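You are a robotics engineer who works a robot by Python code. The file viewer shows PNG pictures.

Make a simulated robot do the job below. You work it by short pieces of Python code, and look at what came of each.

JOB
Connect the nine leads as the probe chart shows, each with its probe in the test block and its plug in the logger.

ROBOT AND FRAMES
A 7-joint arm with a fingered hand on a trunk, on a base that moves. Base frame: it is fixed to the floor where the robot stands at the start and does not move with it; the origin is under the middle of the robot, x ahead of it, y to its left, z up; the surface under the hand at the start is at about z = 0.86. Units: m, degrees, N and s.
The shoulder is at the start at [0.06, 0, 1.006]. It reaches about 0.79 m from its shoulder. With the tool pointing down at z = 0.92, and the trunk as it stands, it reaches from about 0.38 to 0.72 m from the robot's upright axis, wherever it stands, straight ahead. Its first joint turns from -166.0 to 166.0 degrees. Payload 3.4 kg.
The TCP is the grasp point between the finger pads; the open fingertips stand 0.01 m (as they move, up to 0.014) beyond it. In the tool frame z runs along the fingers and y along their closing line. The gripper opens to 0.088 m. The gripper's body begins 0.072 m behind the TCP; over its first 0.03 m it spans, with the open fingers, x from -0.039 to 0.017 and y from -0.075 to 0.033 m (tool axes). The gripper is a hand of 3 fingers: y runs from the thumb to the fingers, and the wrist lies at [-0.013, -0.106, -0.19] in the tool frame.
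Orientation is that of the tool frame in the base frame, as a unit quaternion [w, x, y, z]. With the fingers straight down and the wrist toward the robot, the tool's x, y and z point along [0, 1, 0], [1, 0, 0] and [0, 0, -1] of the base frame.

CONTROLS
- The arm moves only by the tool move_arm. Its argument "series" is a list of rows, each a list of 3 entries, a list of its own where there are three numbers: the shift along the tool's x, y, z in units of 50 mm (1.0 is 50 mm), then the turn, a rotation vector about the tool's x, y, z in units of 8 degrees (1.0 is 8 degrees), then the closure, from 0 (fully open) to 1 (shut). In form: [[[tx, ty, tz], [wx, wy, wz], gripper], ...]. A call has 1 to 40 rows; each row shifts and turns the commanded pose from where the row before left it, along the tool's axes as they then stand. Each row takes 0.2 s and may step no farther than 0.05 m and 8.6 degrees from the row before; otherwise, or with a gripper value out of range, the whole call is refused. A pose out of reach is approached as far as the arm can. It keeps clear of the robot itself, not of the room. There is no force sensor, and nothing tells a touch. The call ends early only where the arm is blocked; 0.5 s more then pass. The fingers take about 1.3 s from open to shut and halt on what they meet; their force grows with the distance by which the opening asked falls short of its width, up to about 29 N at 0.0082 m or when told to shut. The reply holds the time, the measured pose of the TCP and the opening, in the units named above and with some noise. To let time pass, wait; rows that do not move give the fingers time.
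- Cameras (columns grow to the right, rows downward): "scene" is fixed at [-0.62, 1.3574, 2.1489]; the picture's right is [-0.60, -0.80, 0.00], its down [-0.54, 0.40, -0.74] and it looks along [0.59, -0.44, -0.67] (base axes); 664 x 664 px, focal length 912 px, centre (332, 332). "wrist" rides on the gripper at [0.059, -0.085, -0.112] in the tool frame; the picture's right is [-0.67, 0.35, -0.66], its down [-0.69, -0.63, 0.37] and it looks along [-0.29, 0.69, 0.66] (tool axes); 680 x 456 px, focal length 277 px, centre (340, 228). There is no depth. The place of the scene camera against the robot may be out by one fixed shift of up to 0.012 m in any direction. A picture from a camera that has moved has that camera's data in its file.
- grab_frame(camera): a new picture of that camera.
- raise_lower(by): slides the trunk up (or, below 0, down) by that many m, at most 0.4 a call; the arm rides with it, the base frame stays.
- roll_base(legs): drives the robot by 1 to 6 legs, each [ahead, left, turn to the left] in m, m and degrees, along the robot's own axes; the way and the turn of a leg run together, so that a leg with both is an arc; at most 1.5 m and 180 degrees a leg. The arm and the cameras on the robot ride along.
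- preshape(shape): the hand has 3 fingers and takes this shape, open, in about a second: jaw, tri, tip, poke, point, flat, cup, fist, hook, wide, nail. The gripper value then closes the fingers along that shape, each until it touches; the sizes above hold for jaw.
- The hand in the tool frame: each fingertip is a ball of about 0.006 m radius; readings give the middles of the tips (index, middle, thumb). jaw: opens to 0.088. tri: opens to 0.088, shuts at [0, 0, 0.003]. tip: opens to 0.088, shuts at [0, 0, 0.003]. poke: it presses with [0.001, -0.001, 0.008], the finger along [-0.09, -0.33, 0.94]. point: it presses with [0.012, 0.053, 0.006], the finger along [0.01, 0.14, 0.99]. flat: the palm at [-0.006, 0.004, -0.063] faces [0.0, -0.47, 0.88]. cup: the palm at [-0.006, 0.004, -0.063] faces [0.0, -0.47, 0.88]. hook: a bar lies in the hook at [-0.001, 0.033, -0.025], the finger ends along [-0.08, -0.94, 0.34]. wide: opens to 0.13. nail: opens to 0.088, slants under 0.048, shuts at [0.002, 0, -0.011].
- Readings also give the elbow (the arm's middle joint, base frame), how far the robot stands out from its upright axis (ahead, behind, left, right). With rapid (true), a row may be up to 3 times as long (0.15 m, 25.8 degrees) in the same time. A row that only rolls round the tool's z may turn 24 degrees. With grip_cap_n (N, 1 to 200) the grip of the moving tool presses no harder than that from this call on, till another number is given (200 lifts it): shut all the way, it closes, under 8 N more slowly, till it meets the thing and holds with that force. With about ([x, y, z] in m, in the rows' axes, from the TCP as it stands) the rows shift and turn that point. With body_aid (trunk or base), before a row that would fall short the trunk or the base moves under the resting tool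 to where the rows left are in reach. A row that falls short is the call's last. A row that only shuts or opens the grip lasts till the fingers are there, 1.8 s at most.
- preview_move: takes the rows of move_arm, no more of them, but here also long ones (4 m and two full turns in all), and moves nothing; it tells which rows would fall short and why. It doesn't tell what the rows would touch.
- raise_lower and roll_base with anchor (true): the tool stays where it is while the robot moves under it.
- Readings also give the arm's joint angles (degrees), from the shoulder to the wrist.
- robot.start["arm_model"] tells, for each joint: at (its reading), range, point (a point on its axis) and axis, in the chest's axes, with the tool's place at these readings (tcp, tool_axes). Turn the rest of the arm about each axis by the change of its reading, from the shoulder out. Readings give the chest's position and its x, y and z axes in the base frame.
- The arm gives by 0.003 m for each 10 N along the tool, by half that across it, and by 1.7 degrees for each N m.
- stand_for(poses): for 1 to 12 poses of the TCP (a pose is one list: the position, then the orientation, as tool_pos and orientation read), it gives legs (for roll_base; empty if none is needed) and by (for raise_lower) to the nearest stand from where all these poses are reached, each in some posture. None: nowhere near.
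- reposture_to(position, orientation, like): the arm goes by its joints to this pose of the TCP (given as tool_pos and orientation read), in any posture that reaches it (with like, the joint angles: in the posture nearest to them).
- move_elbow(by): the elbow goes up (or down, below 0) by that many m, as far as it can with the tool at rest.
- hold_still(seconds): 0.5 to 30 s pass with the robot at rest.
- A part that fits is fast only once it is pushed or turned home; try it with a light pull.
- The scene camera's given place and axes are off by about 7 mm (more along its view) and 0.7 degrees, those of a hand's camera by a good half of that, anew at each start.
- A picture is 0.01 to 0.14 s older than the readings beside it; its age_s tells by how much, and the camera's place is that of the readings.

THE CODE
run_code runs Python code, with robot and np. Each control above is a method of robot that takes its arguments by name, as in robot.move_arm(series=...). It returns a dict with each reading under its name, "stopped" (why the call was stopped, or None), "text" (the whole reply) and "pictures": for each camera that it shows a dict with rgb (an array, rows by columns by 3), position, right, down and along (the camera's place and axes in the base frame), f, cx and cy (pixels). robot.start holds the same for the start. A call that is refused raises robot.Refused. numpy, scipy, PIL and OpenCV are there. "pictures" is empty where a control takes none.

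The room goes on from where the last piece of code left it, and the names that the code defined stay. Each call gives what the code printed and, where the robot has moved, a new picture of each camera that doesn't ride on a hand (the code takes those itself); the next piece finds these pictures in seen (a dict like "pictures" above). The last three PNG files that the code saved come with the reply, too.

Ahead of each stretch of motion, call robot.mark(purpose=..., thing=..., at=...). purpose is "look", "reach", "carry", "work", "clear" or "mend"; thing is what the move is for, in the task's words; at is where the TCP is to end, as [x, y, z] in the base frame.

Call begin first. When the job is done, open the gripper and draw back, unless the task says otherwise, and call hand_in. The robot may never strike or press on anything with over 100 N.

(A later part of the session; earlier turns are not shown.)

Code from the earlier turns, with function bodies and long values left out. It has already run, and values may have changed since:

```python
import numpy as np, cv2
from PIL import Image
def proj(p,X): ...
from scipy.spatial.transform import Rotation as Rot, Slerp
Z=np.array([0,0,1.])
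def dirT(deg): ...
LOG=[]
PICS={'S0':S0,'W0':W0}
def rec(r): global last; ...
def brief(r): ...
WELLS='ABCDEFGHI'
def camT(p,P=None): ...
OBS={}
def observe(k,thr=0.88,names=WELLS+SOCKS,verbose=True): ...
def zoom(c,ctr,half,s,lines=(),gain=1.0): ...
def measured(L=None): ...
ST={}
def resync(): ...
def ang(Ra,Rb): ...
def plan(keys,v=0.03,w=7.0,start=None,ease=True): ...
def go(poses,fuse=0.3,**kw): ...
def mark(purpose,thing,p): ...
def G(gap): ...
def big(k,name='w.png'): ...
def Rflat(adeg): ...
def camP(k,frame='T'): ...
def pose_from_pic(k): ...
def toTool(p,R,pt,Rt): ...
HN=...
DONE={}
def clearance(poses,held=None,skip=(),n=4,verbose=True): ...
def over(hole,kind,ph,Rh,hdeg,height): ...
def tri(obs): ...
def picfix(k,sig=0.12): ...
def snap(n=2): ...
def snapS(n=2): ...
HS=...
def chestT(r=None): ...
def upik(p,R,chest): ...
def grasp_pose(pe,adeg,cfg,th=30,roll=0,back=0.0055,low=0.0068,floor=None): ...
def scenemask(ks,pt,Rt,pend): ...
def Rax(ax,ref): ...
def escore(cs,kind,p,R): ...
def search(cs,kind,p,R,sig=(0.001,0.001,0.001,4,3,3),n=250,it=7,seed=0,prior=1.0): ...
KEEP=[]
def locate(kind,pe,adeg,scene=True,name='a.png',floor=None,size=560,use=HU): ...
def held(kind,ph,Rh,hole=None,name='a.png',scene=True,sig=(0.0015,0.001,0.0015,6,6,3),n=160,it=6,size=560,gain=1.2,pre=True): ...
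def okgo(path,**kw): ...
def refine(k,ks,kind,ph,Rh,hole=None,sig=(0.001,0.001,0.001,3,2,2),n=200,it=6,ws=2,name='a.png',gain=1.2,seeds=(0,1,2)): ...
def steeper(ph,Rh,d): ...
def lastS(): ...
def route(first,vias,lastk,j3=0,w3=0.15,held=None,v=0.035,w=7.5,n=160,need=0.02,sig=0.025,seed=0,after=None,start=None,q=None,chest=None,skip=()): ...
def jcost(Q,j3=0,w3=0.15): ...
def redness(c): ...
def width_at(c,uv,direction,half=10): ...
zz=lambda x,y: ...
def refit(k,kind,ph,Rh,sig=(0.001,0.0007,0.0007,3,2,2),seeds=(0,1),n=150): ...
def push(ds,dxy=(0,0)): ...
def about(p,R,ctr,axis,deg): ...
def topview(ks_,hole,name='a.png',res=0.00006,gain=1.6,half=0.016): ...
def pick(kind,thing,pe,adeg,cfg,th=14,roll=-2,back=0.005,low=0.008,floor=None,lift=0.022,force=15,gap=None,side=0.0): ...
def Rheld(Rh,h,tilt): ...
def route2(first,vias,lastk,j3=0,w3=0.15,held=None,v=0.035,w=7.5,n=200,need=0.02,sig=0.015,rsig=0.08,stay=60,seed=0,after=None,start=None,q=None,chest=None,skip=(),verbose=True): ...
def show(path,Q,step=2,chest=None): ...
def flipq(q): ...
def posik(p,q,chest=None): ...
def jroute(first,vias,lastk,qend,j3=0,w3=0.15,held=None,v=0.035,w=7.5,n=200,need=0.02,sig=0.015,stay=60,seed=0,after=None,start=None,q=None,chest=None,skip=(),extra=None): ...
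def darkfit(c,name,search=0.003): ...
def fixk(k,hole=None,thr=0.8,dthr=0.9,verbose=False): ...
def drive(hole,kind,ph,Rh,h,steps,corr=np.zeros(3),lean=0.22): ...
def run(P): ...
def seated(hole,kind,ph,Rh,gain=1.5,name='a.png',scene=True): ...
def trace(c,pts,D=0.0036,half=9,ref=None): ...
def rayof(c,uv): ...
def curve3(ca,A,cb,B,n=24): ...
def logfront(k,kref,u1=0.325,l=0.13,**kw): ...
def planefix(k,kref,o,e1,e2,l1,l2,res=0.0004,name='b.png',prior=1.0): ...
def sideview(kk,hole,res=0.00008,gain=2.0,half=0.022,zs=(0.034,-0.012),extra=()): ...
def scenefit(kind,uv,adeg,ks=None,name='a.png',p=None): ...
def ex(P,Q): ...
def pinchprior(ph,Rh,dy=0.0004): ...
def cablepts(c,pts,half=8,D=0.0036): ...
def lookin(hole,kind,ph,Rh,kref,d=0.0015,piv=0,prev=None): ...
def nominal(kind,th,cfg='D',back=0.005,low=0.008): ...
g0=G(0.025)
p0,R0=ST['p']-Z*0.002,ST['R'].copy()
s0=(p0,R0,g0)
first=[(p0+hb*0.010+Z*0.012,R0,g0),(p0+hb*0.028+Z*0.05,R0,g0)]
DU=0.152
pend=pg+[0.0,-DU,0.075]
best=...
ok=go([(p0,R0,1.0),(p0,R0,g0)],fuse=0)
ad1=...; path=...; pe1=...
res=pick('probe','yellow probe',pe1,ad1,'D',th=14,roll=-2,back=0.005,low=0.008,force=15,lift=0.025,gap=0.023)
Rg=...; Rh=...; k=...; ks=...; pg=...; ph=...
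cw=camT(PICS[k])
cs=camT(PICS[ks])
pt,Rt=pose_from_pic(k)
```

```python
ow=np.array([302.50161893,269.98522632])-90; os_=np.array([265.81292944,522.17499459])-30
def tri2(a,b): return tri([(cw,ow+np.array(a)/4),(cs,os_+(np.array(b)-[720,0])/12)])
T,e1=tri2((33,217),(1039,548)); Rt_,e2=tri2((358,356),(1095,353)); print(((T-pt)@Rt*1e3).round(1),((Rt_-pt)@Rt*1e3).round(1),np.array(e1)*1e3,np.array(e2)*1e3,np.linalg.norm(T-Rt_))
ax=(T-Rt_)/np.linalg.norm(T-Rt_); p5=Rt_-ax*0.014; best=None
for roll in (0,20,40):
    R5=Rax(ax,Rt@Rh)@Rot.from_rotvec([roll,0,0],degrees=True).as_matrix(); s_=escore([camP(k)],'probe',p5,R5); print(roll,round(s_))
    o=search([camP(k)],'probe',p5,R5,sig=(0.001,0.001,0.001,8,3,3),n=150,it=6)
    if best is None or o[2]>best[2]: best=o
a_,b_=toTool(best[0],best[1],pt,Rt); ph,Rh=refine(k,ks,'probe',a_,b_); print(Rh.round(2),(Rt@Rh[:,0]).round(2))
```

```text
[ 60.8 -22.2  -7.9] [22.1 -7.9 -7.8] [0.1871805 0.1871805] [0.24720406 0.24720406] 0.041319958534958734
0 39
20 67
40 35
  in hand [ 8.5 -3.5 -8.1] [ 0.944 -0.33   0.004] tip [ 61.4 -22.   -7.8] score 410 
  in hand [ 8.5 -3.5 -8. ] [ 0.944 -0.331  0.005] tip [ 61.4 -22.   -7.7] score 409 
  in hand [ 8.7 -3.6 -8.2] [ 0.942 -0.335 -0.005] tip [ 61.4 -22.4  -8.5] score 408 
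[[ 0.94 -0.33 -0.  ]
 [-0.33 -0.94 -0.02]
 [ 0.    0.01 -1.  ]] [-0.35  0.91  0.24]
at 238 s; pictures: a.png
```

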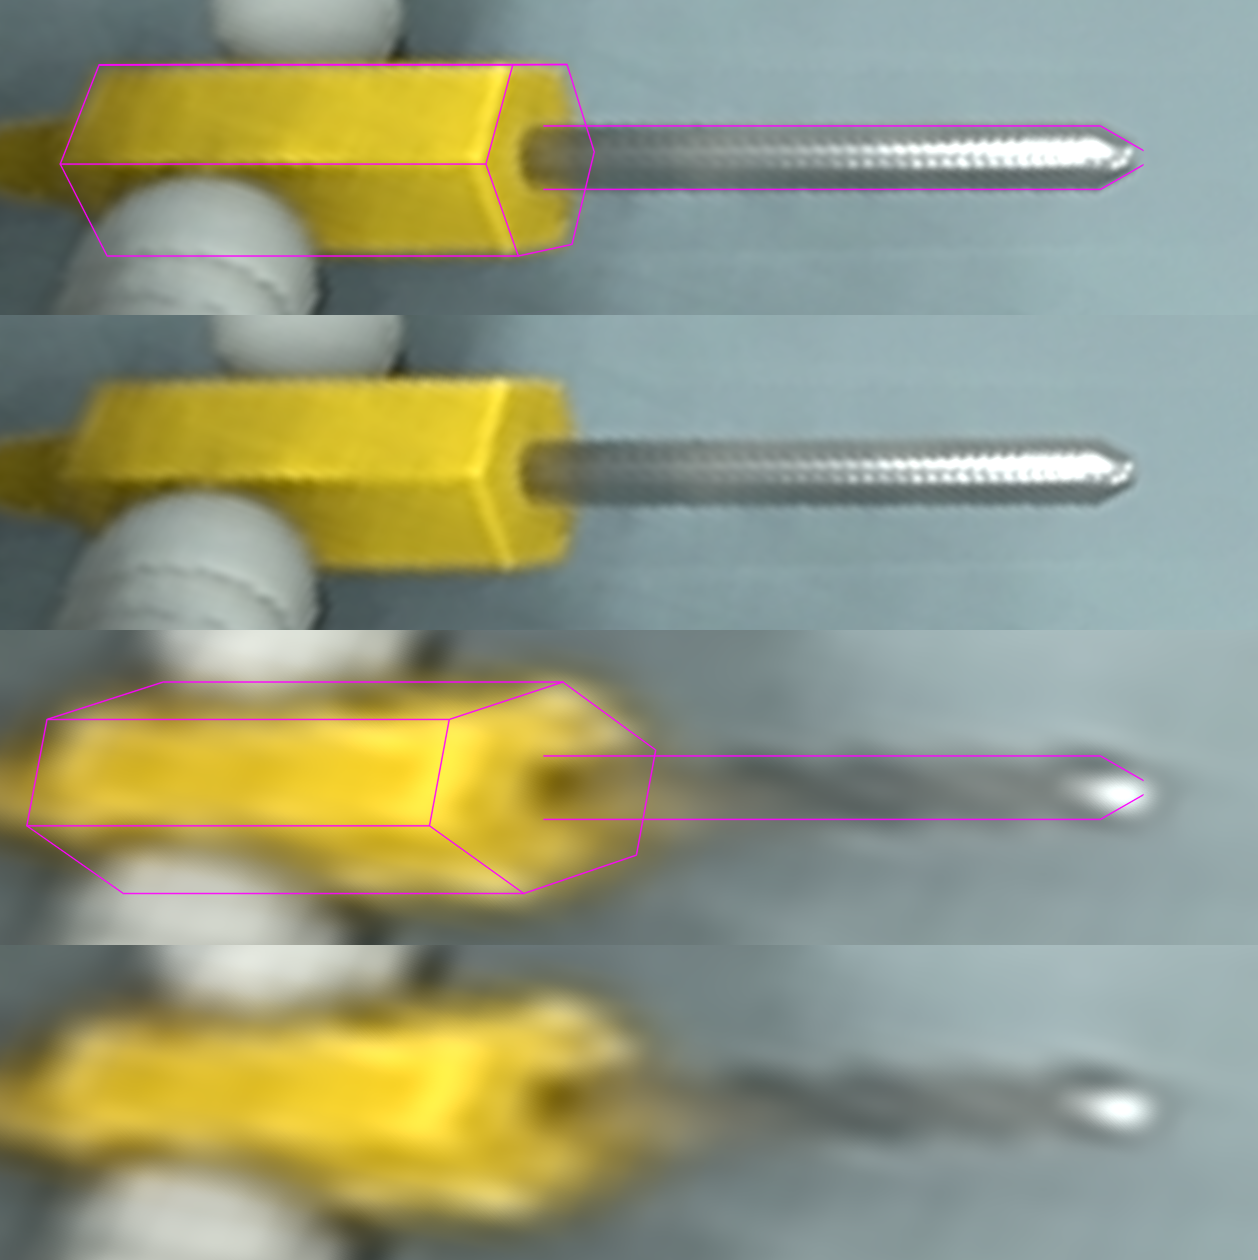

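```python
print(LOG[-1].keys())
for i,L in enumerate(LOG[:62]):
    p,R=measured(L); ft=L.get('tips',L.get('fingertips'))
    print(i,round(L['t'],1) if 't' in L else '',p.round(4),'dip',round(np.degrees(np.arcsin(-R[2,2]))),'roll',round(np.degrees(np.arcsin(R[2,1])),1),L.get('gap'),None if ft is None else (np.array(ft)[[0,2]]*1e3).round(1).tolist())
```

```text
dict_keys(['t', 'p', 'R', 'cp', 'cR', 'q', 'gap', 'tips', 'cmd'])
0 0.0 [ 0.4851 -0.158   1.1314] dip 90 roll 0.1 0.0875 [[4.8, 48.8, 2.3], [-0.1, -48.9, 1.2]]
1 2.0 [0.5532 0.2759 1.1312] dip 90 roll 0.0 0.0876 [[4.8, 48.8, 2.3], [-0.1, -48.9, 1.2]]
2 3.9 [0.674  0.4578 1.1308] dip 90 roll 0.1 0.0876 [[4.8, 48.8, 2.3], [-0.1, -48.9, 1.2]]
3 6.1 [0.6774 0.4251 0.9016] dip 62 roll 5.9 0.023 [[5.4, 17.6, 3.1], [0.2, -18.0, 3.0]]
4 8.3 [0.6815 0.4421 0.8727] dip 61 roll 6.3 0.0085 [[6.5, 10.0, 4.5], [0.0, -11.1, 3.7]]
5 9.9 [0.6802 0.4436 0.9049] dip 61 roll 5.9 0.0002 [[4.9, 2.0, 2.8], [-3.9, -0.8, 0.5]]
6 11.8 [0.6849 0.4149 0.9076] dip 55 roll -0.3 0.0002 [[4.2, -5.2, 0.8], [-1.3, 5.3, -1.3]]
7 12.7 [0.6848 0.4147 0.9075] dip 55 roll -0.3 0.0807 [[0.7, 46.1, 3.0], [-1.2, -45.5, 3.9]]
8 14.5 [0.692  0.4331 0.8855] dip 55 roll -0.4 0.0238 [[0.0, 14.9, 2.0], [0.0, -15.4, 2.3]]
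9 16.1 [0.6923 0.4358 0.8695] dip 55 roll 0.3 0.0291 [[1.0, 20.0, 4.0], [1.3, -21.0, 3.0]]
10 17.0 [0.694  0.4366 0.8698] dip 55 roll 0.6 0.012 [[0.2, 13.6, 3.6], [0.8, -14.4, 2.9]]
11 18.6 [0.6943 0.4378 0.8857] dip 55 roll 0.1 0.005 [[-0.2, 10.5, 4.6], [0.5, -13.1, 2.3]]
12 23.0 [0.7811 0.4339 0.999 ] dip 35 roll 2.2 0.0 [[1.6, 2.0, 3.0], [-0.2, -5.0, 1.9]]
13 23.9 [0.7811 0.4338 0.999 ] dip 35 roll 2.2 0.0802 [[0.3, 43.6, 2.2], [0.7, -45.7, 1.7]]
14 28.2 [0.6904 0.4342 0.8929] dip 55 roll 0.1 0.0283 [[1.2, 20.4, -11.0], [0.7, -21.4, -12.3]]
15 29.1 [0.6736 0.4305 0.8974] dip 48 roll -3.1 0.0283 [[1.2, 20.4, -11.0], [0.7, -21.4, -12.3]]
16 30.0 [0.6736 0.4305 0.8974] dip 48 roll -3.1 0.081 [[-0.2, 47.7, 1.7], [-0.2, -46.9, 2.3]]
17 33.0 [0.6896 0.4433 0.8874] dip 48 roll -3.1 0.0288 [[-0.4, 20.6, 3.1], [0.2, -21.0, 2.6]]
18 36.2 [0.6913 0.4484 0.8707] dip 48 roll -3.1 0.0097 [[0.1, 9.9, 2.1], [0.0, -10.4, 2.6]]
19 37.6 [0.6922 0.4486 0.8816] dip 48 roll -3.1 0.0 [[1.1, 6.2, 4.8], [0.4, -7.2, 2.4]]
20 39.1 [0.6921 0.4485 0.8815] dip 48 roll -3.1 0.0 [[2.1, 1.4, 3.0], [-1.3, -5.3, 2.3]]
21 41.0 [0.6721 0.4312 0.8948] dip 60 roll -0.0 0.0 [[2.1, 1.4, 3.0], [-1.6, -4.9, 3.1]]
22 41.9 [0.6722 0.4313 0.8947] dip 60 roll -0.0 0.0784 [[-0.1, 42.8, 4.0], [0.4, -47.1, 2.5]]
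23 58.7 [0.6913 0.4532 0.8696] dip 60 roll -0.1 0.0247 [[2.0, 17.5, -11.0], [0.7, -18.7, -10.9]]
24 59.8 [0.6921 0.4524 0.8577] dip 60 roll -0.0 0.0247 [[2.0, 17.5, -11.0], [0.7, -18.7, -10.9]]
25 61.4 [0.6921 0.4524 0.8577] dip 60 roll -0.0 0.0097 [[1.9, 7.9, -9.5], [2.1, -13.6, -11.7]]
26 62.5 [0.692  0.4524 0.8696] dip 60 roll -0.0 0.0095 [[1.9, 7.9, -9.5], [2.1, -13.6, -11.7]]
27 64.2 [0.6904 0.4529 0.8914] dip 60 roll -0.1 0.0095 [[1.9, 7.9, -9.5], [2.1, -13.6, -11.7]]
28 68.5 [0.7897 0.4254 0.9959] dip 31 roll 0.3 0.0095 [[3.5, 8.8, -9.7], [2.5, -12.8, -12.1]]
29 71.1 [0.7968 0.4303 0.9987] dip 5 roll -0.9 0.0 [[4.0, 2.5, -10.8], [1.8, -6.1, -12.4]]
30 76.0 [0.7256 0.434  1.0005] dip 60 roll 0.2 0.0258 [[1.1, 19.1, -9.9], [2.0, -20.0, -11.0]]
31 77.9 [0.7262 0.4343 1.0003] dip 60 roll -0.2 0.0258 [[1.1, 19.1, -9.9], [2.0, -20.0, -11.0]]
32 80.5 [0.726  0.4343 1.0005] dip 60 roll -0.3 0.0258 [[1.1, 19.1, -9.9], [2.0, -20.0, -11.0]]
33 81.7 [0.7818 0.4336 1.0001] dip 60 roll -0.2 0.0258 [[1.1, 19.1, -9.9], [2.0, -20.0, -11.0]]
34 85.0 [0.8106 0.4512 0.9277] dip 60 roll -1.8 0.0094 [[3.2, 9.3, -10.1], [2.2, -13.9, -12.1]]
35 86.2 [0.8097 0.4512 0.9344] dip 60 roll -1.9 0.0086 [[3.2, 9.3, -10.1], [1.3, -13.9, -11.0]]
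36 86.8 [0.8099 0.4511 0.9344] dip 60 roll -1.8 0.0076 [[2.8, 7.3, -9.8], [3.7, -13.4, -10.7]]
37 87.6 [0.8099 0.4511 0.9344] dip 60 roll -1.8 0.0072 [[2.8, 7.3, -9.8], [3.7, -13.4, -10.7]]
38 88.4 [0.8099 0.4511 0.9344] dip 60 roll -1.8 0.0072 [[2.8, 7.3, -9.8], [3.7, -13.4, -10.7]]
39 89.5 [0.8099 0.4511 0.9345] dip 60 roll -1.8 0.0054 [[2.8, 7.3, -9.8], [2.4, -11.7, -10.9]]
40 93.0 [0.7988 0.4405 0.9857] dip 69 roll -0.5 0.0062 [[2.8, 7.3, -9.8], [2.8, -13.1, -10.9]]
41 96.9 [0.7913 0.4172 1.004 ] dip 8 roll -0.2 0.006 [[2.8, 7.3, -9.8], [2.4, -12.1, -10.8]]
42 98.3 [0.7885 0.4256 0.994 ] dip 14 roll -3.8 0.006 [[2.8, 7.3, -9.8], [2.4, -12.1, -10.8]]
43 99.4 [0.7887 0.4278 0.9855] dip 14 roll -3.8 0.0058 [[2.8, 7.3, -9.8], [2.4, -12.1, -10.8]]
44 101.4 [0.7885 0.4266 0.9483] dip 14 roll -3.7 0.0057 [[2.8, 7.3, -9.8], [1.0, -13.0, -11.4]]
45 102.4 [0.7894 0.4259 0.9462] dip 14 roll -3.7 0.0057 [[2.8, 7.3, -9.8], [1.0, -13.0, -11.4]]
46 103.0 [0.789  0.4258 0.9457] dip 13 roll -3.7 0.0057 [[2.8, 7.3, -9.8], [1.0, -13.0, -11.4]]
47 104.4 [0.7882 0.4265 0.9504] dip 13 roll -3.9 0.0048 [[4.3, 7.7, -9.4], [4.3, -12.7, -10.9]]
48 107.1 [0.7604 0.4667 0.9865] dip 14 roll -3.9 0.0248 [[1.0, 19.1, -9.7], [2.1, -19.4, -11.1]]
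49 111.6 [0.5772 0.116  0.8969] dip 76 roll -0.2 0.0223 [[2.2, 16.6, -10.6], [2.6, -18.3, -10.8]]
50 114.2 [0.5762 0.1157 0.8584] dip 76 roll -1.8 0.0107 [[2.5, 8.9, -11.3], [2.2, -14.5, -11.5]]
51 115.4 [0.5764 0.1168 0.8785] dip 76 roll -1.8 0.0073 [[5.1, 7.7, -10.2], [1.1, -12.2, -11.9]]
52 118.4 [0.7128 0.2773 1.0844] dip 54 roll -10.0 0.0061 [[4.5, 6.9, -10.1], [2.5, -11.6, -11.6]]
53 121.7 [0.8281 0.4358 1.0001] dip 7 roll -11.2 0.006 [[4.5, 6.9, -10.1], [2.5, -11.6, -11.6]]
54 122.6 [0.8268 0.442  0.9895] dip 4 roll -8.0 0.006 [[4.5, 6.9, -10.1], [2.5, -11.6, -11.6]]
55 123.8 [0.8283 0.4379 0.9785] dip 3 roll -7.6 0.0059 [[4.5, 6.9, -10.1], [2.5, -11.6, -11.6]]
56 125.6 [0.828  0.4368 0.9412] dip 17 roll -6.2 0.0061 [[6.5, 7.5, -9.8], [3.1, -13.4, -12.0]]
57 126.4 [0.8284 0.4363 0.9451] dip 16 roll -6.6 0.0042 [[8.1, 7.7, -9.7], [1.7, -12.1, -10.7]]
58 128.5 [0.8354 0.4024 0.9839] dip 17 roll -6.5 0.0244 [[2.6, 18.0, -9.6], [2.5, -19.1, -11.0]]
59 131.8 [0.7087 0.7011 0.8836] dip 62 roll -2.0 0.0259 [[2.3, 19.8, -10.3], [2.2, -19.9, -10.9]]
60 134.1 [0.7083 0.6991 0.8583] dip 62 roll -2.0 0.0139 [[2.4, 11.1, -10.9], [1.7, -16.2, -12.2]]
61 135.9 [0.7072 0.6986 0.884 ] dip 62 roll -2.1 0.0106 [[3.0, 10.3, -9.1], [2.2, -14.0, -12.6]]
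at 238 s; pictures: none, as the robot has not moved
```

```python
mark('mend','yellow probe',ST['p'])
go([(ST['p'],ST['R'],1.0)]*2,fuse=0,grip_cap_n=8); print(last['fingertips'])
k=snap(3); ks=snapS(4); observe(k,verbose=False,thr=0.9,names=[h_ for h_ in WELLS if h_ not in DONE]); picfix(k)
ph,Rh=refine(k,ks,'probe',ph,Rh,sig=(0.001,0.001,0.001,4,5,6),seeds=(0,1))
```

```text
rows 2 err mm [ 0.2 -0.4 -0.1] deg [ 0.01 -0.07  0.04] t 238.7 stopped None tcpT [0.5401 0.7289 0.8818] gap 0.0069 q [-65.8, -36.1, -22.2, 138.0, -38.7, 45.9, 67.0] baseT [0.221 0.553] 0.2 chest z 0.879
[[0.003, 0.0078, -0.0099], [-0.0069, -0.002, -0.049], [0.0037, -0.0119, -0.0123]]
  in hand [ 8.6 -4.1 -7. ] [ 0.934 -0.346  0.084] tip [ 60.9 -23.5  -2.3] score 46 
  in hand [ 7.5 -3.9 -7.7] [ 0.872 -0.49   0.01 ] tip [ 56.3 -31.4  -7.2] score 61
at 239 s; pictures: scene, a.png
```

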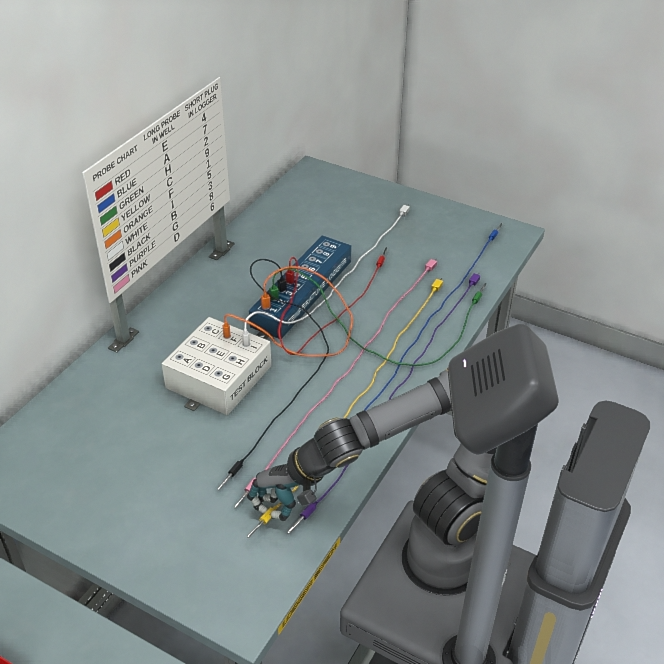

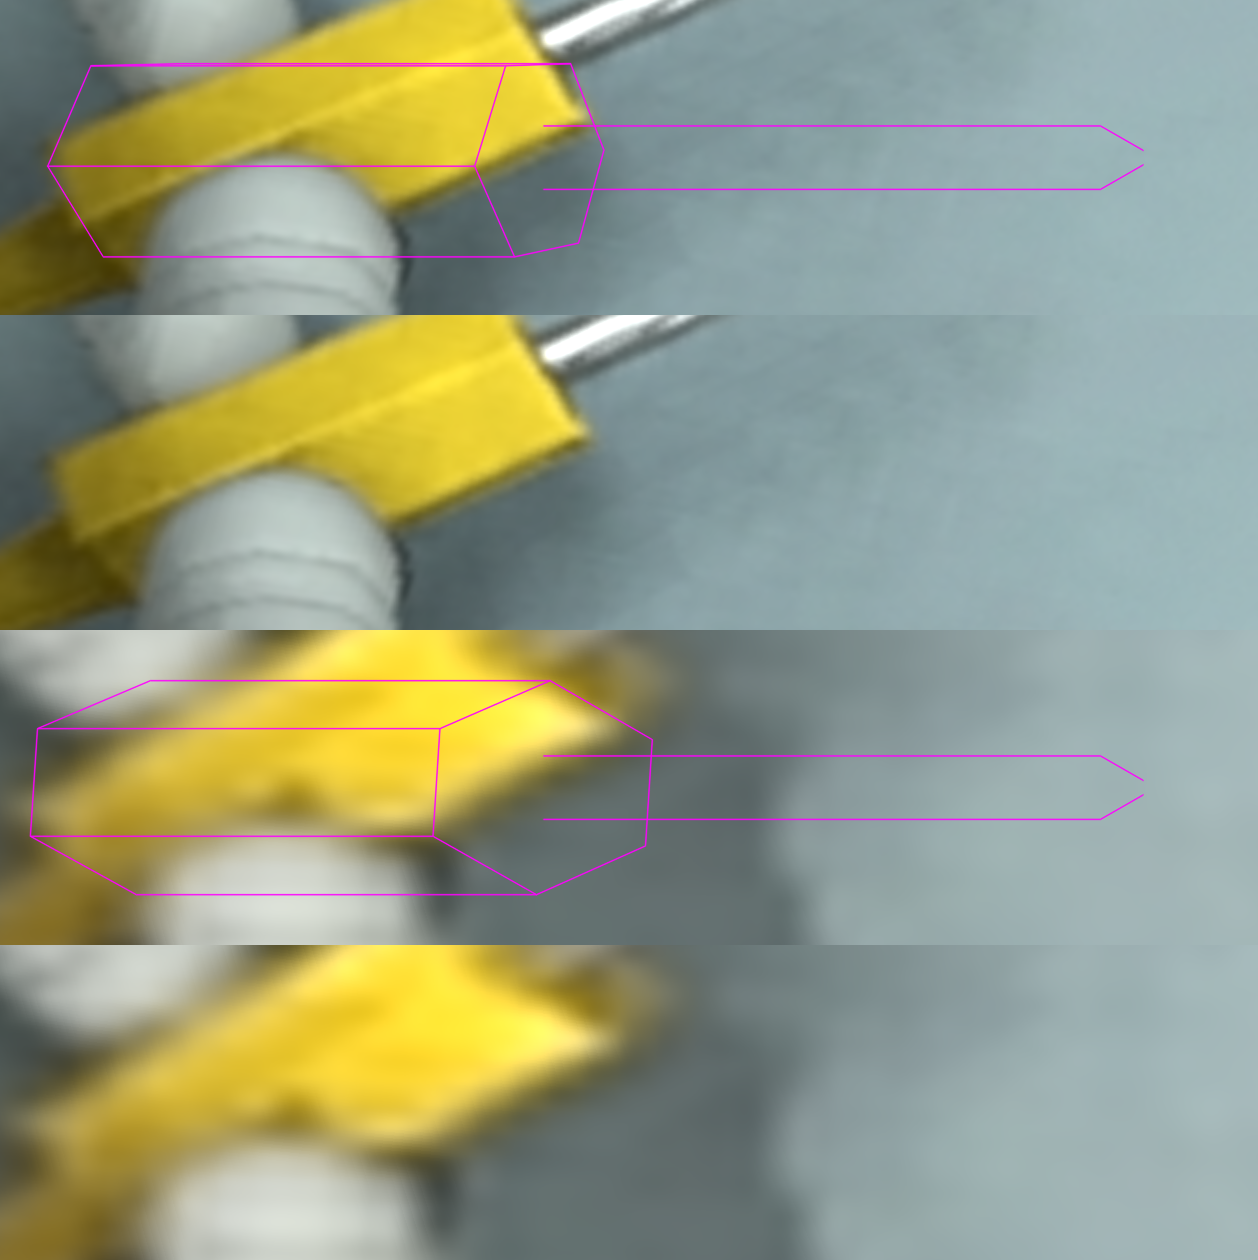

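```python
def findheld(k,ks,kind,ph,Rh,yaws=np.arange(-24,25,3),pivs=np.arange(-30,31,3),rolls=(-15,0,15)):
    """coarse search about the pinch, both cameras"""
    pt,Rt=pose_from_pic(k); ft=np.array(last['fingertips']); ctr=ph+Rh[:,0]*(((ft[0]+ft[2])/2-ph)@Rh[:,0]); cams=[camP(k),scenemask(ks,pt,Rt,pt+Rt@ph)]; out=[]
    for y_ in yaws:
        for v_ in pivs:
            Q_=Rot.from_rotvec([0,-v_,0],degrees=True).as_matrix()@Rot.from_rotvec([0,0,y_],degrees=True).as_matrix(); a,b=ctr+Q_@(ph-ctr),Q_@Rh
            out.append((escore(cams,kind,pt+Rt@a,Rt@b),y_,v_,a,b))
    out.sort(key=lambda t:-t[0]); res=[]
    for s_,y_,v_,a,b in out[:4]:
        p5,R5,s5=search(cams,kind,pt+Rt@a,Rt@b,sig=(0.0015,0.001,0.001,10,3,3),n=140,it=6); res.append((s5,)+toTool(p5,R5,pt,Rt))
    s5,a,b=max(res,key=lambda t:t[0]); print([round(r_[0]) for r_ in res]); return a,b
a_,b_=toTool(pe1,Rflat(ad1),pg,Rg); a_=a_+[0.002,-0.0015,0]
a_,b_=findheld(k,ks,'probe',a_,b_); ph,Rh=refine(k,ks,'probe',a_,b_,seeds=(0,1)); print(Rh.round(2))
```

```text
[134, 151, 234, 194]
  in hand [ 6.6 -0.2 -4.9] [0.978 0.103 0.18 ] tip [61.4  5.5  5.2] score 312 
  in hand [ 6.6 -0.3 -5.1] [0.978 0.104 0.181] tip [61.4  5.4  5.1] score 308 
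[[ 0.98  0.11  0.17]
 [ 0.1  -0.99  0.07]
 [ 0.18 -0.05 -0.98]]
at 239 s; pictures: a.png
```

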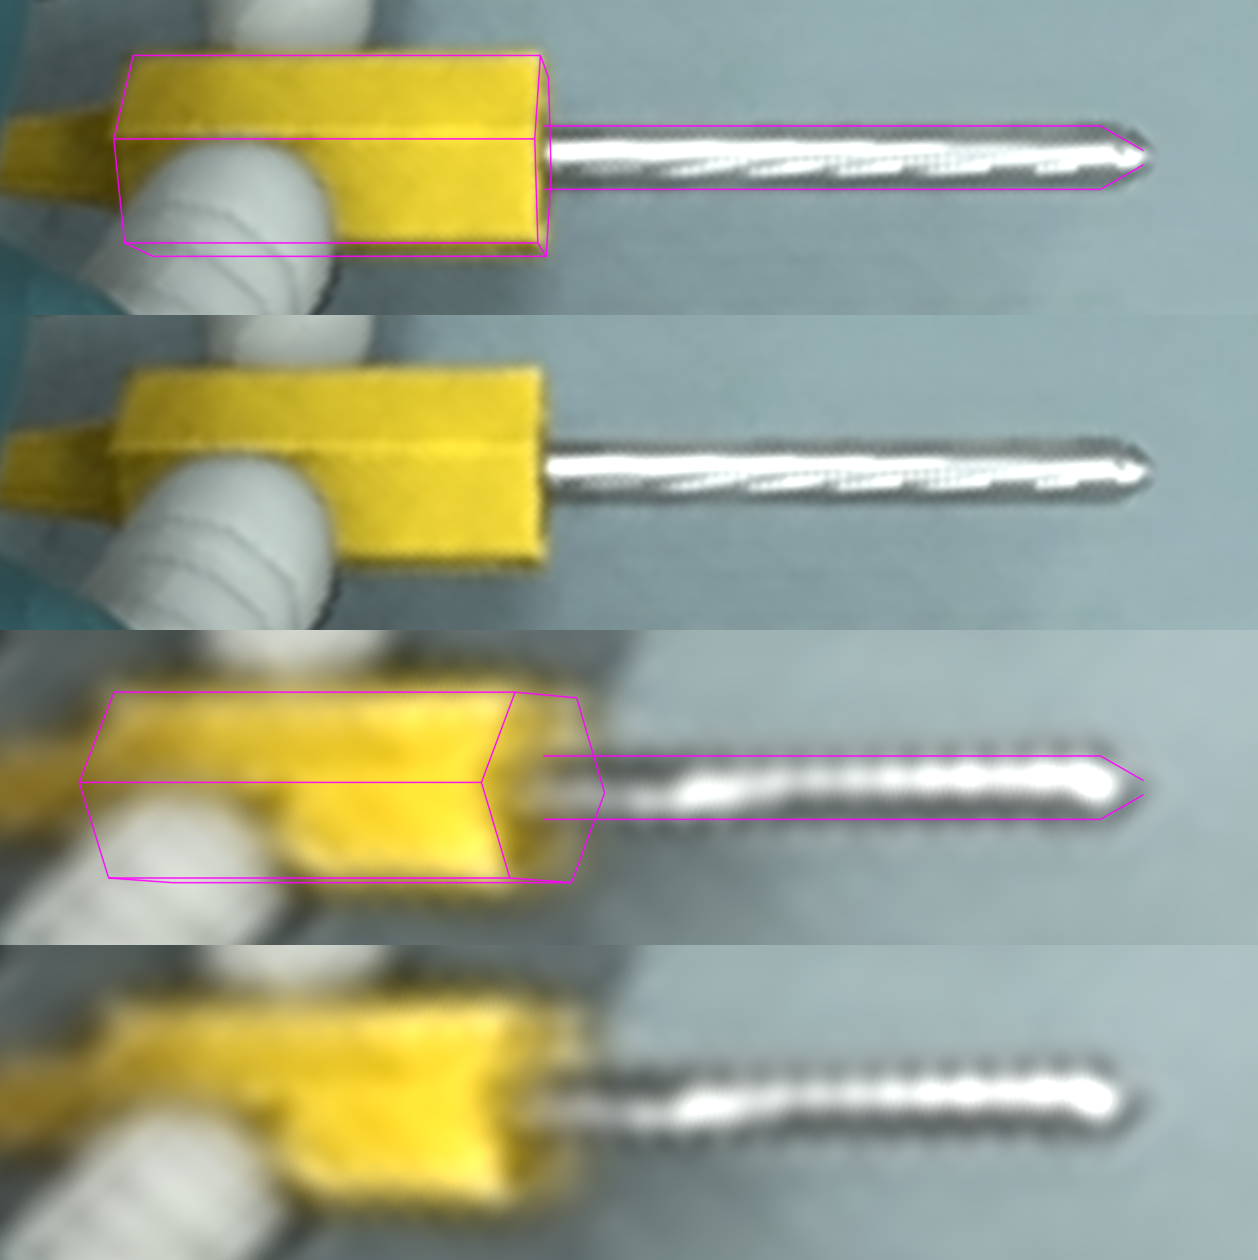

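```python
print([(n_,(s_*1e3).round(1).tolist()) for n_,s_ in zip(HN,HS)][:13])
Rw=Rflat(ad1); Rw=Rw if (Rw[:,2]@(Rg@Rh[:,2]))>0 else Rw@np.diag([1,-1,-1])
ax=Rg@Rh[:,0]; tgt=dirT(ad1); q_=np.cross(ax,tgt); Rs=Rot.from_rotvec(q_/np.linalg.norm(q_)*np.arcsin(np.linalg.norm(q_))).as_matrix()@Rg
ps=pe1+Z*0.0006-Rs@ph; print(ps.round(4),pg.round(4),round(ang(Rs,Rg),1))
mark('mend','yellow probe',ps)
path=plan([(ps+Z*0.006,Rs,1.0),(ps,Rs,1.0)],v=0.009,w=4)
go(path+[(ps,Rs,G(0.023))],fuse=0); print(last['fingertips'])
k,pe1,ad1=locate('probe',pe1,ad1)
```

```text
[('itip', [2.0, 9.0, -10.0, 6.5]), ('idip', [0.0, 22.0, -15.5, 7.8]), ('ipip', [3.0, 33.0, -29.0, 8.5]), ('iprox', [5.0, 31.0, -41.0, 8.0]), ('imcp', [6.0, 28.0, -54.0, 10.0]), ('mpip', [-9.0, 18.0, -29.0, 8.5]), ('mprox', [-10.0, 24.0, -40.0, 8.0]), ('mmcp', [-12.0, 26.0, -54.0, 11.0]), ('mdip', [-5.0, 0.0, -30.0, 7.8]), ('ttip', [2.0, -13.6, -11.7, 7.2]), ('tip_', [4.0, -33.0, -18.0, 9.0]), ('tmcp', [0.0, -35.0, -38.0, 10.5]), ('tbase', [-2.0, -27.0, -60.0, 16.0])]
[0.5407 0.7278 0.8606] [0.5401 0.73   0.8566] 6.9
rows 5 err mm [-0.7 -1.4  0.4] deg [ 0.31  0.   -0.1 ] t 241.4 stopped None tcpT [0.5402 0.7256 0.8611] gap 0.0221 q [-67.1, -35.1, -25.4, 140.1, -39.3, 42.6, 60.6] baseT [0.221 0.553] 0.2 chest z 0.879
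[[0.0022, 0.0179, -0.0097], [-0.0069, -0.0029, -0.0404], [0.0021, -0.0187, -0.0111]]
W100 rings 1 pic-cmd [-0.9 -0.7  0.3] end [0.5373 0.7329 0.8661] 93.7 moved [-2.7 -0.4] 2.1 score 109
at 241 s; pictures: scene, a.png
```

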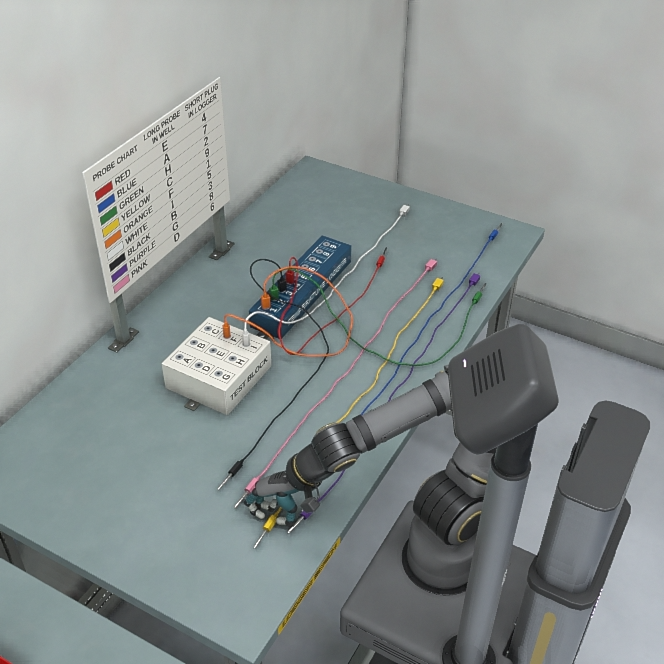

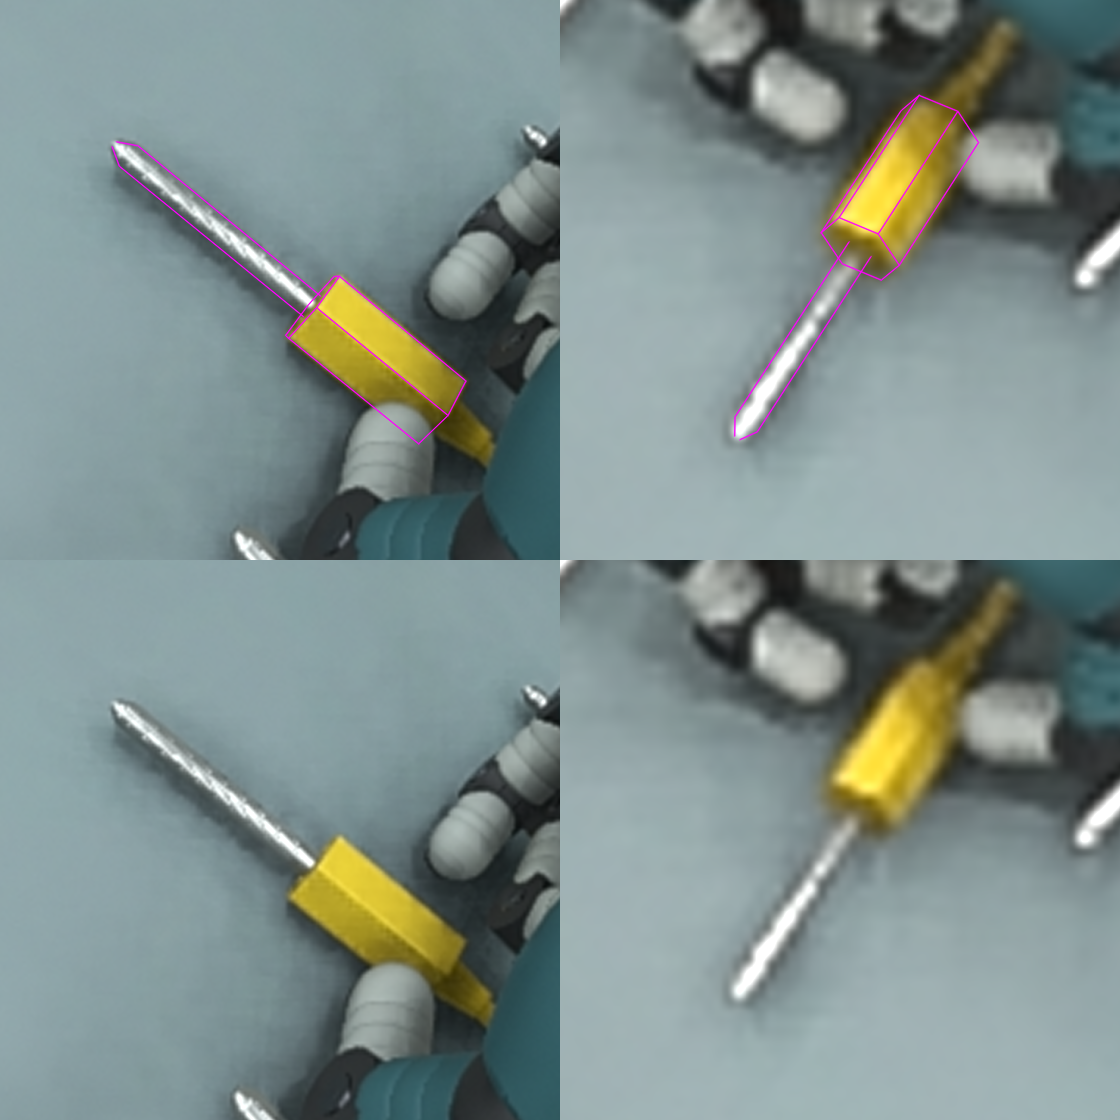

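```python
pg,Rg=grasp_pose(pe1,ad1,'D',th=18,roll=1,back=0.005,low=0.006); pg=pg+0.0008*dirT(ad1-90)
mark('mend','yellow probe',pg)
path=plan([(0.5*(ST['p']+pg)+Z*0.001,Rg,None),(pg,Rg,None)],v=0.006,w=5)
go(path+[(pg,Rg,1.0)],fuse=0,grip_cap_n=5); print('shut',last['fingertips'])
mark('carry','yellow probe',pg+Z*0.025)
go([(pg+Z*0.002,Rg,1.0),(pg+Z*0.007,Rg,1.0)]+plan([(pg+Z*0.025-0.002*dirT(ad1),Rg,1.0)],v=0.008,start=(pg+Z*0.007,Rg,1.0),ease=False),fuse=0.3,grip_cap_n=12); print('lifted',last['fingertips'])
k=snap(3); ks=snapS(4); observe(k,verbose=False,thr=0.9,names=[h_ for h_ in WELLS if h_ not in DONE])
if sum(a==k for a,b in OBS)>=3: picfix(k)
a_,b_=toTool(pe1,Rflat(ad1),pg,Rg); print((a_*1e3).round(1),b_[:,0].round(3))
a_,b_=findheld(k,ks,'probe',a_,b_); ph,Rh=refine(k,ks,'probe',a_,b_,seeds=(0,1)); print(Rh.round(2))
```

```text
rows 5 err mm [ 0.9 -0.4  1.1] deg [0.03 0.09 0.06] t 243.4 stopped None tcpT [0.5403 0.7298 0.8563] gap 0.0119 q [-62.0, -38.0, -22.8, 145.9, -42.0, 34.4, 68.7] baseT [0.221 0.553] 0.2 chest z 0.879
shut [[0.0029, 0.0105, -0.0098], [-0.0069, -0.0029, -0.0404], [0.0021, -0.0142, -0.012]]
rows 5 err mm [ 0.8 -1.   0.2] deg [ 0.13 -0.03  0.12] t 244.9 stopped None tcpT [0.5397 0.7274 0.8803] gap 0.0104 q [-64.7, -40.6, -23.3, 142.5, -40.8, 40.2, 66.8] baseT [0.221 0.553] 0.2 chest z 0.8795
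lifted [[0.0036, 0.0097, -0.0113], [-0.0066, -0.002, -0.0474], [0.0017, -0.0124, -0.0119]]
[ 5.9 -1.3 -9.9] [0.951 0.    0.309]
[295, 297, 264, 235]
  in hand [ 6.3 -1.2 -9.7] [ 0.938 -0.012  0.345] tip [58.9 -1.9  9.7] score 350 
  in hand [ 6.1 -1.1 -9.3] [ 0.941 -0.014  0.337] tip [58.8 -1.8  9.6] score 351 
[[ 0.94 -0.07  0.33]
 [-0.01 -0.99 -0.17]
 [ 0.34  0.15 -0.93]]
at 245 s; pictures: scene, a.png
```

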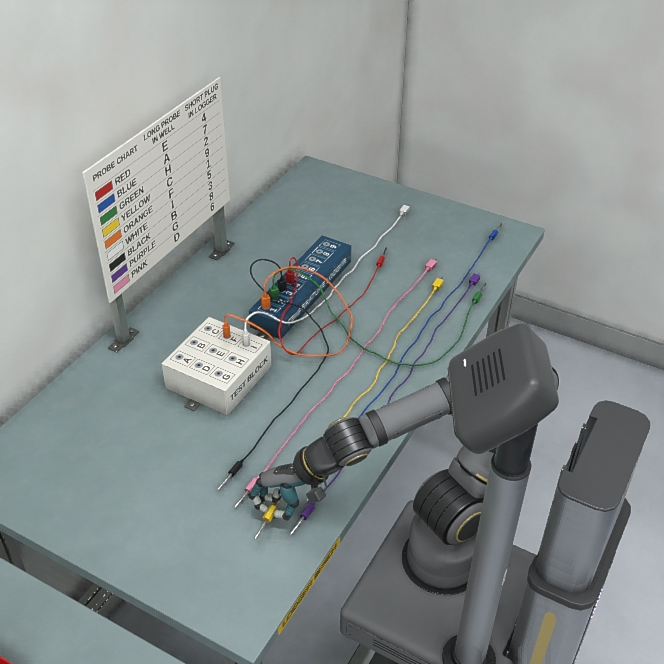

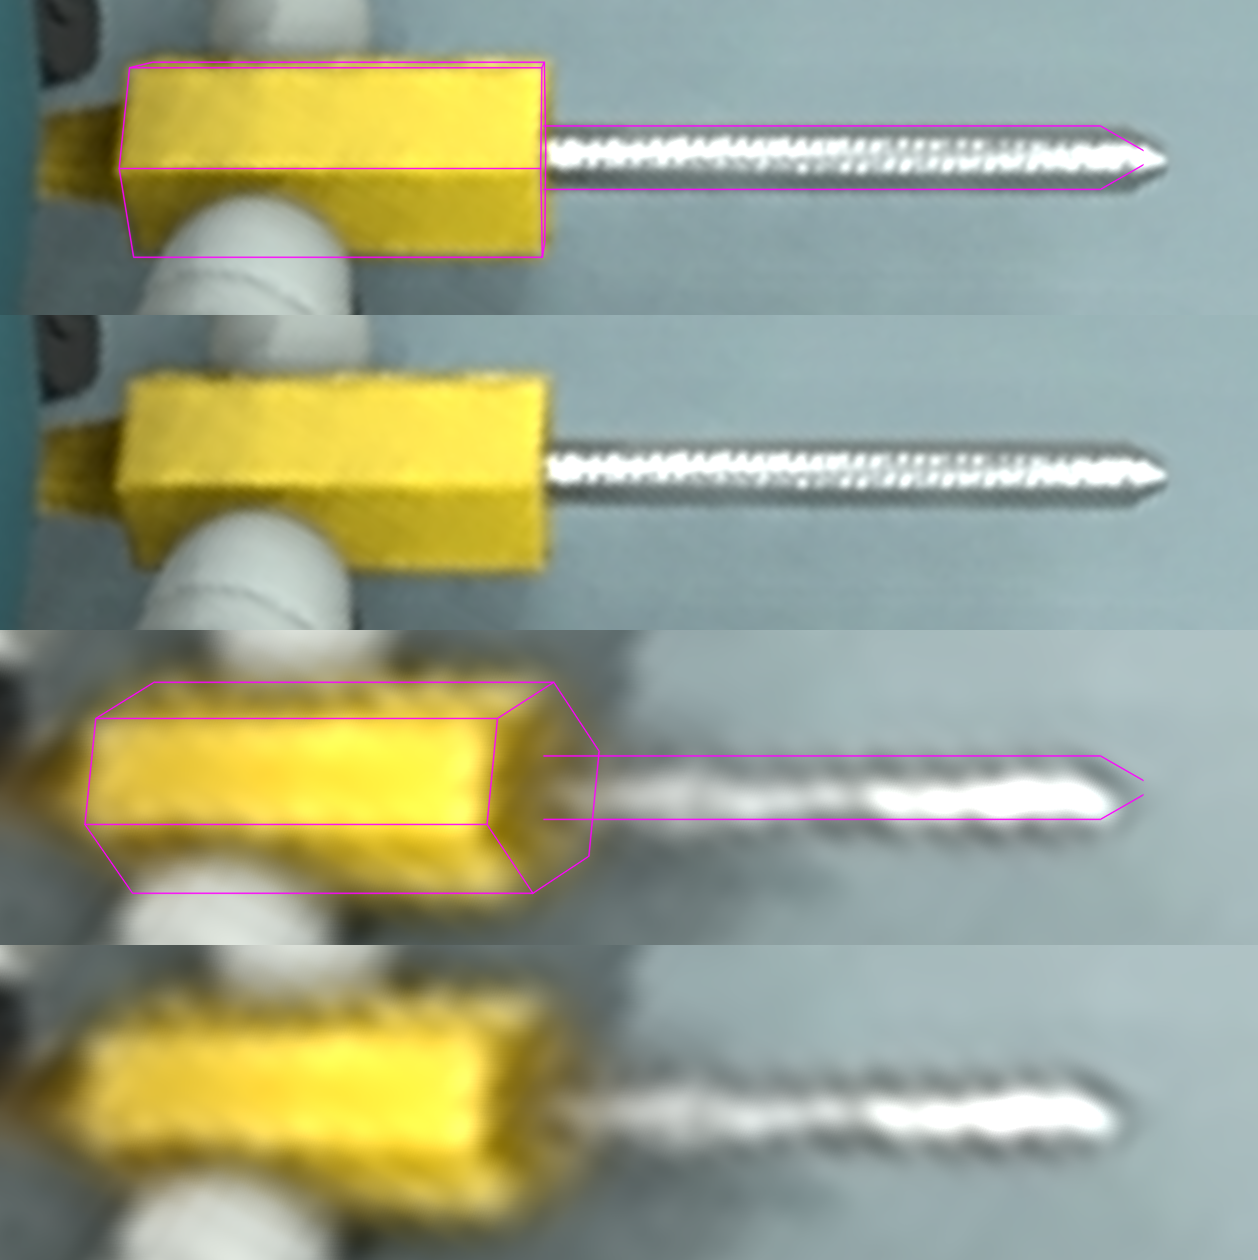

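```python
HELD=('probe',ph,Rh); th0=np.degrees(np.arcsin(Rh[2,0]))
KEEP[:]=[('white arc',np.array([0.76,0.34,0]),np.array([0.795,0.425,0.985])),('orange arc',np.array([0.72,0.385,0]),np.array([0.835,0.435,0.985])),('red loop',np.array([0.805,0.165,0]),np.array([0.83,0.205,0.985])),('black loop',np.array([0.835,0.225,0]),np.array([0.88,0.285,0.99])),('orange loop',np.array([0.70,0.19,0]),np.array([0.83,0.30,1.0]))]
for h_ in (-104,-110):
    for th_ in (12,18,24,30):
        a_,b_=steeper(ph,Rh,th_-th0); p_,R_=over('C','probe',a_,b_,h_,-0.042); q_,m_=upik(p_,R_,chestT()); print(h_,th_,q_.round(0),round(m_,3),end=' '); clearance([(p_,R_,1)],None,n=5)
h=-103
pH,RH=over('C','probe',ph,Rh,h,0.016); aft=[over('C','probe',ph,Rh,h,d_)+(1.0,) for d_ in (-0.01,-0.042)]
vias=[(np.array([0.585,0.675,0.985]),Rheld(Rh,-88,62)),(np.array([0.67,0.59,1.065]),Rheld(Rh,-82,32)),(np.array([0.775,0.50,1.10]),Rheld(Rh,-82,10)),(np.array([0.858,0.44,1.075]),Rheld(Rh,-90,0))]
best=None
for seed in (0,1):
    r_=route2([(ST['p']+[0.002,-0.004,0.015],ST['R'],None)],vias,[(pH+[0,0,0.022],Rheld(Rh,h+3,0),None),(pH,RH,None)],held=HELD,n=150,seed=seed,after=aft,stay=100)
    if best is None or r_[2]<best[2]: best=r_
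path,Q,c=best; show(path,Q[:len(path)]); clearance(path,HELD,n=6)
```

```text
-104 12 [ -7.  52.   0.  47. -83.  73.  15.] 0 clear: block -9mm camera@0, in F 3mm tip_@0, orange arc 6mm tip_@0, tail F 10mm tip_@0, table 29mm camera@0
-104 18 [ -7.  51.   0.  46. -78.  72.  14.] 0 clear: block -6mm camera@0, in F 3mm tip_@0, orange arc 6mm tip_@0, tail F 10mm tip_@0, table 42mm camera@0
-104 24 [ -6.  50.   0.  45. -72.  70.  14.] 0 clear: block -3mm camera@0, in F 3mm tip_@0, orange arc 6mm tip_@0, tail F 9mm tip_@0, white arc 46mm tip_@0
-104 30 [ -5.  49.   0.  44. -66.  69.  13.] 0 clear: in F 3mm tip_@0, block 5mm camera@0, orange arc 6mm tip_@0, tail F 9mm tip_@0, white arc 46mm tip_@0
-110 12 [ -8.  63.   0.  27. -81.  80.   7.] 0 clear: block -3mm camera@0, in F 6mm tip_@0, orange arc 10mm tip_@0, tail F 13mm tip_@0, table 29mm camera@0
-110 18 [ -7.  63.   0.  25. -76.  80.   7.] 0 clear: block -0mm camera@0, in F 6mm tip_@0, orange arc 10mm tip_@0, tail F 13mm tip_@0, table 42mm camera@0
-110 24 [ -6.  62.   0.  23. -70.  79.   7.] 0 clear: block 2mm camera@0, in F 6mm tip_@0, orange arc 10mm tip_@0, tail F 13mm tip_@0, white arc 49mm tip_@0
-110 30 [ -5.  61.   0.  22. -65.  79.   7.] 0 clear: in F 6mm tip_@0, block 9mm camera@0, orange arc 10mm tip_@0, tail F 13mm tip_@0, white arc 49mm tip_@0
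route 20 rows cost 31.9 short 0.0 nudges [[0.0, 0.0, 0.0], [0.0, 0.0, 0.0], [0.0, 0.0, 0.0], [0.0, 0.0, 0.0]] [0. 0. 0. 0.]
end [-26.  56. -48.  48. -35.  58.   6.] j1 -68..-20 j4 32..140 j5 -53..-32 j6 43..78 j7 -12..65 step 10 miss 0 elbow [0.5  0.63 1.01]
route 20 rows cost 31.9 short 0.0 nudges [[0.0, 0.0, 0.0], [0.0, 0.0, 0.0], [0.0, 0.0, 0.0], [0.0, 0.0, 0.0]] [0. 0. 0. 0.]
end [-26.  56. -48.  48. -35.  58.   6.] j1 -68..-20 j4 32..140 j5 -53..-32 j6 43..78 j7 -12..65 step 10 miss 0 elbow [0.5  0.63 1.01]
[0.55  0.712 0.924] h 90 dip 76 [-67. -40. -24. 133. -39.  51.  60.] [0.24 0.42 1.1 ]
[0.571 0.69  0.964] h -35 dip 90 [-68. -31. -23. 119. -40.  66.  52.] [0.25 0.45 1.12]
[0.599 0.66  1.003] h -87 dip 76 [-67. -23. -24. 106. -44.  75.  41.] [0.27 0.48 1.13]
[0.637 0.622 1.042] h -84 dip 62 [-67. -16. -29.  96. -49.  78.  25.] [0.28 0.51 1.14]
[0.68 0.58 1.07] h -82 dip 49 [-65.  -9. -35.  89. -53.  74.  11.] [0.29 0.53 1.14]
[0.728 0.538 1.091] h -80 dip 38 [-61.  -0. -42.  82. -53.  65.   0.] [0.31 0.56 1.14]
[0.78  0.497 1.1  ] h -82 dip 29 [-51.  13. -47.  73. -47.  56.  -8.] [0.35 0.6  1.13]
[0.834 0.459 1.089] h -87 dip 23 [-37.  30. -46.  59. -38.  52. -12.] [0.42 0.62 1.09]
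[0.87  0.425 1.049] h -96 dip 19 [-23.  47. -45.  41. -33.  58. -10.] [0.48 0.61 1.04]
[0.873 0.42  1.004] h -103 dip 20 [-20.  56. -45.  32. -32.  66.  -5.] [0.51 0.61 1.  ]
clear: block 16mm pin@19, orange arc 17mm tip_@19, table 28mm body@0, tail F 30mm tip_@19, in F 36mm pin@18, white arc 49mm tip_@19
at 245 s; pictures: none, as the robot has not moved
```

```python
mark('carry','yellow probe',pH)
okgo(path,fuse=0.3); print(last['fingertips'])
def hover(kind,ph,Rh,hole,wide=True):
    k=snap(3); ks=snapS(5); print('rings',fixk(k))
    if wide: ph,Rh=findheld(k,ks,kind,ph,Rh,yaws=np.arange(-15,16,3),pivs=np.arange(-30,13,3))
    ph,Rh=refine(k,ks,kind,ph,Rh,hole,seeds=(0,1)); big(k)
    Image.fromarray(PICS[ks]['rgb']).crop((150,200,480,480)).resize((1320,1120),Image.BICUBIC).save('s.png')
    pt,Rt=pose_from_pic(k); print(k,ks,'pic-cmd',((pt-ST['p'])*1e3).round(1),'axis',(Rt@Rh[:,0]).round(3),'theta',round(np.degrees(np.arcsin(Rh[2,0])),1)); return k,ks,ph,Rh
k,ks,ph,Rh=hover('probe',ph,Rh,'C')
```

```text
rows 20 err mm [-0.2  0.5  0.5] deg [-0.16  0.15  0.07] t 249.5 stopped None tcpT [0.8735 0.4201 1.0042] gap 0.0077 q [-19.5, 56.1, -45.1, 32.3, -32.2, 65.6, -4.9] baseT [0.221 0.553] 0.2 chest z 0.8783
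[[0.0019, 0.0084, -0.0104], [-0.0071, -0.0027, -0.0488], [0.0032, -0.0122, -0.0111]]
rings ['B', 'C', 'E']
[203, 214, 216, 141]
  in hand [  7.1  -1.3 -10.5] [ 0.989 -0.145 -0.022] tip [ 62.4  -9.4 -11.8] score 232 tip - hole [-2.  22.5 20.1]
  in hand [  6.9  -1.  -10. ] [ 0.993 -0.115  0.02 ] tip [62.5 -7.4 -8.9] score 234 tip - hole [-0.6 19.5 19.1]
W102 S75 pic-cmd [0.8 0.  0.3] axis [-0.029  0.329 -0.944] theta 1.2
at 249 s; pictures: scene, a.png, w.png, s.png
```

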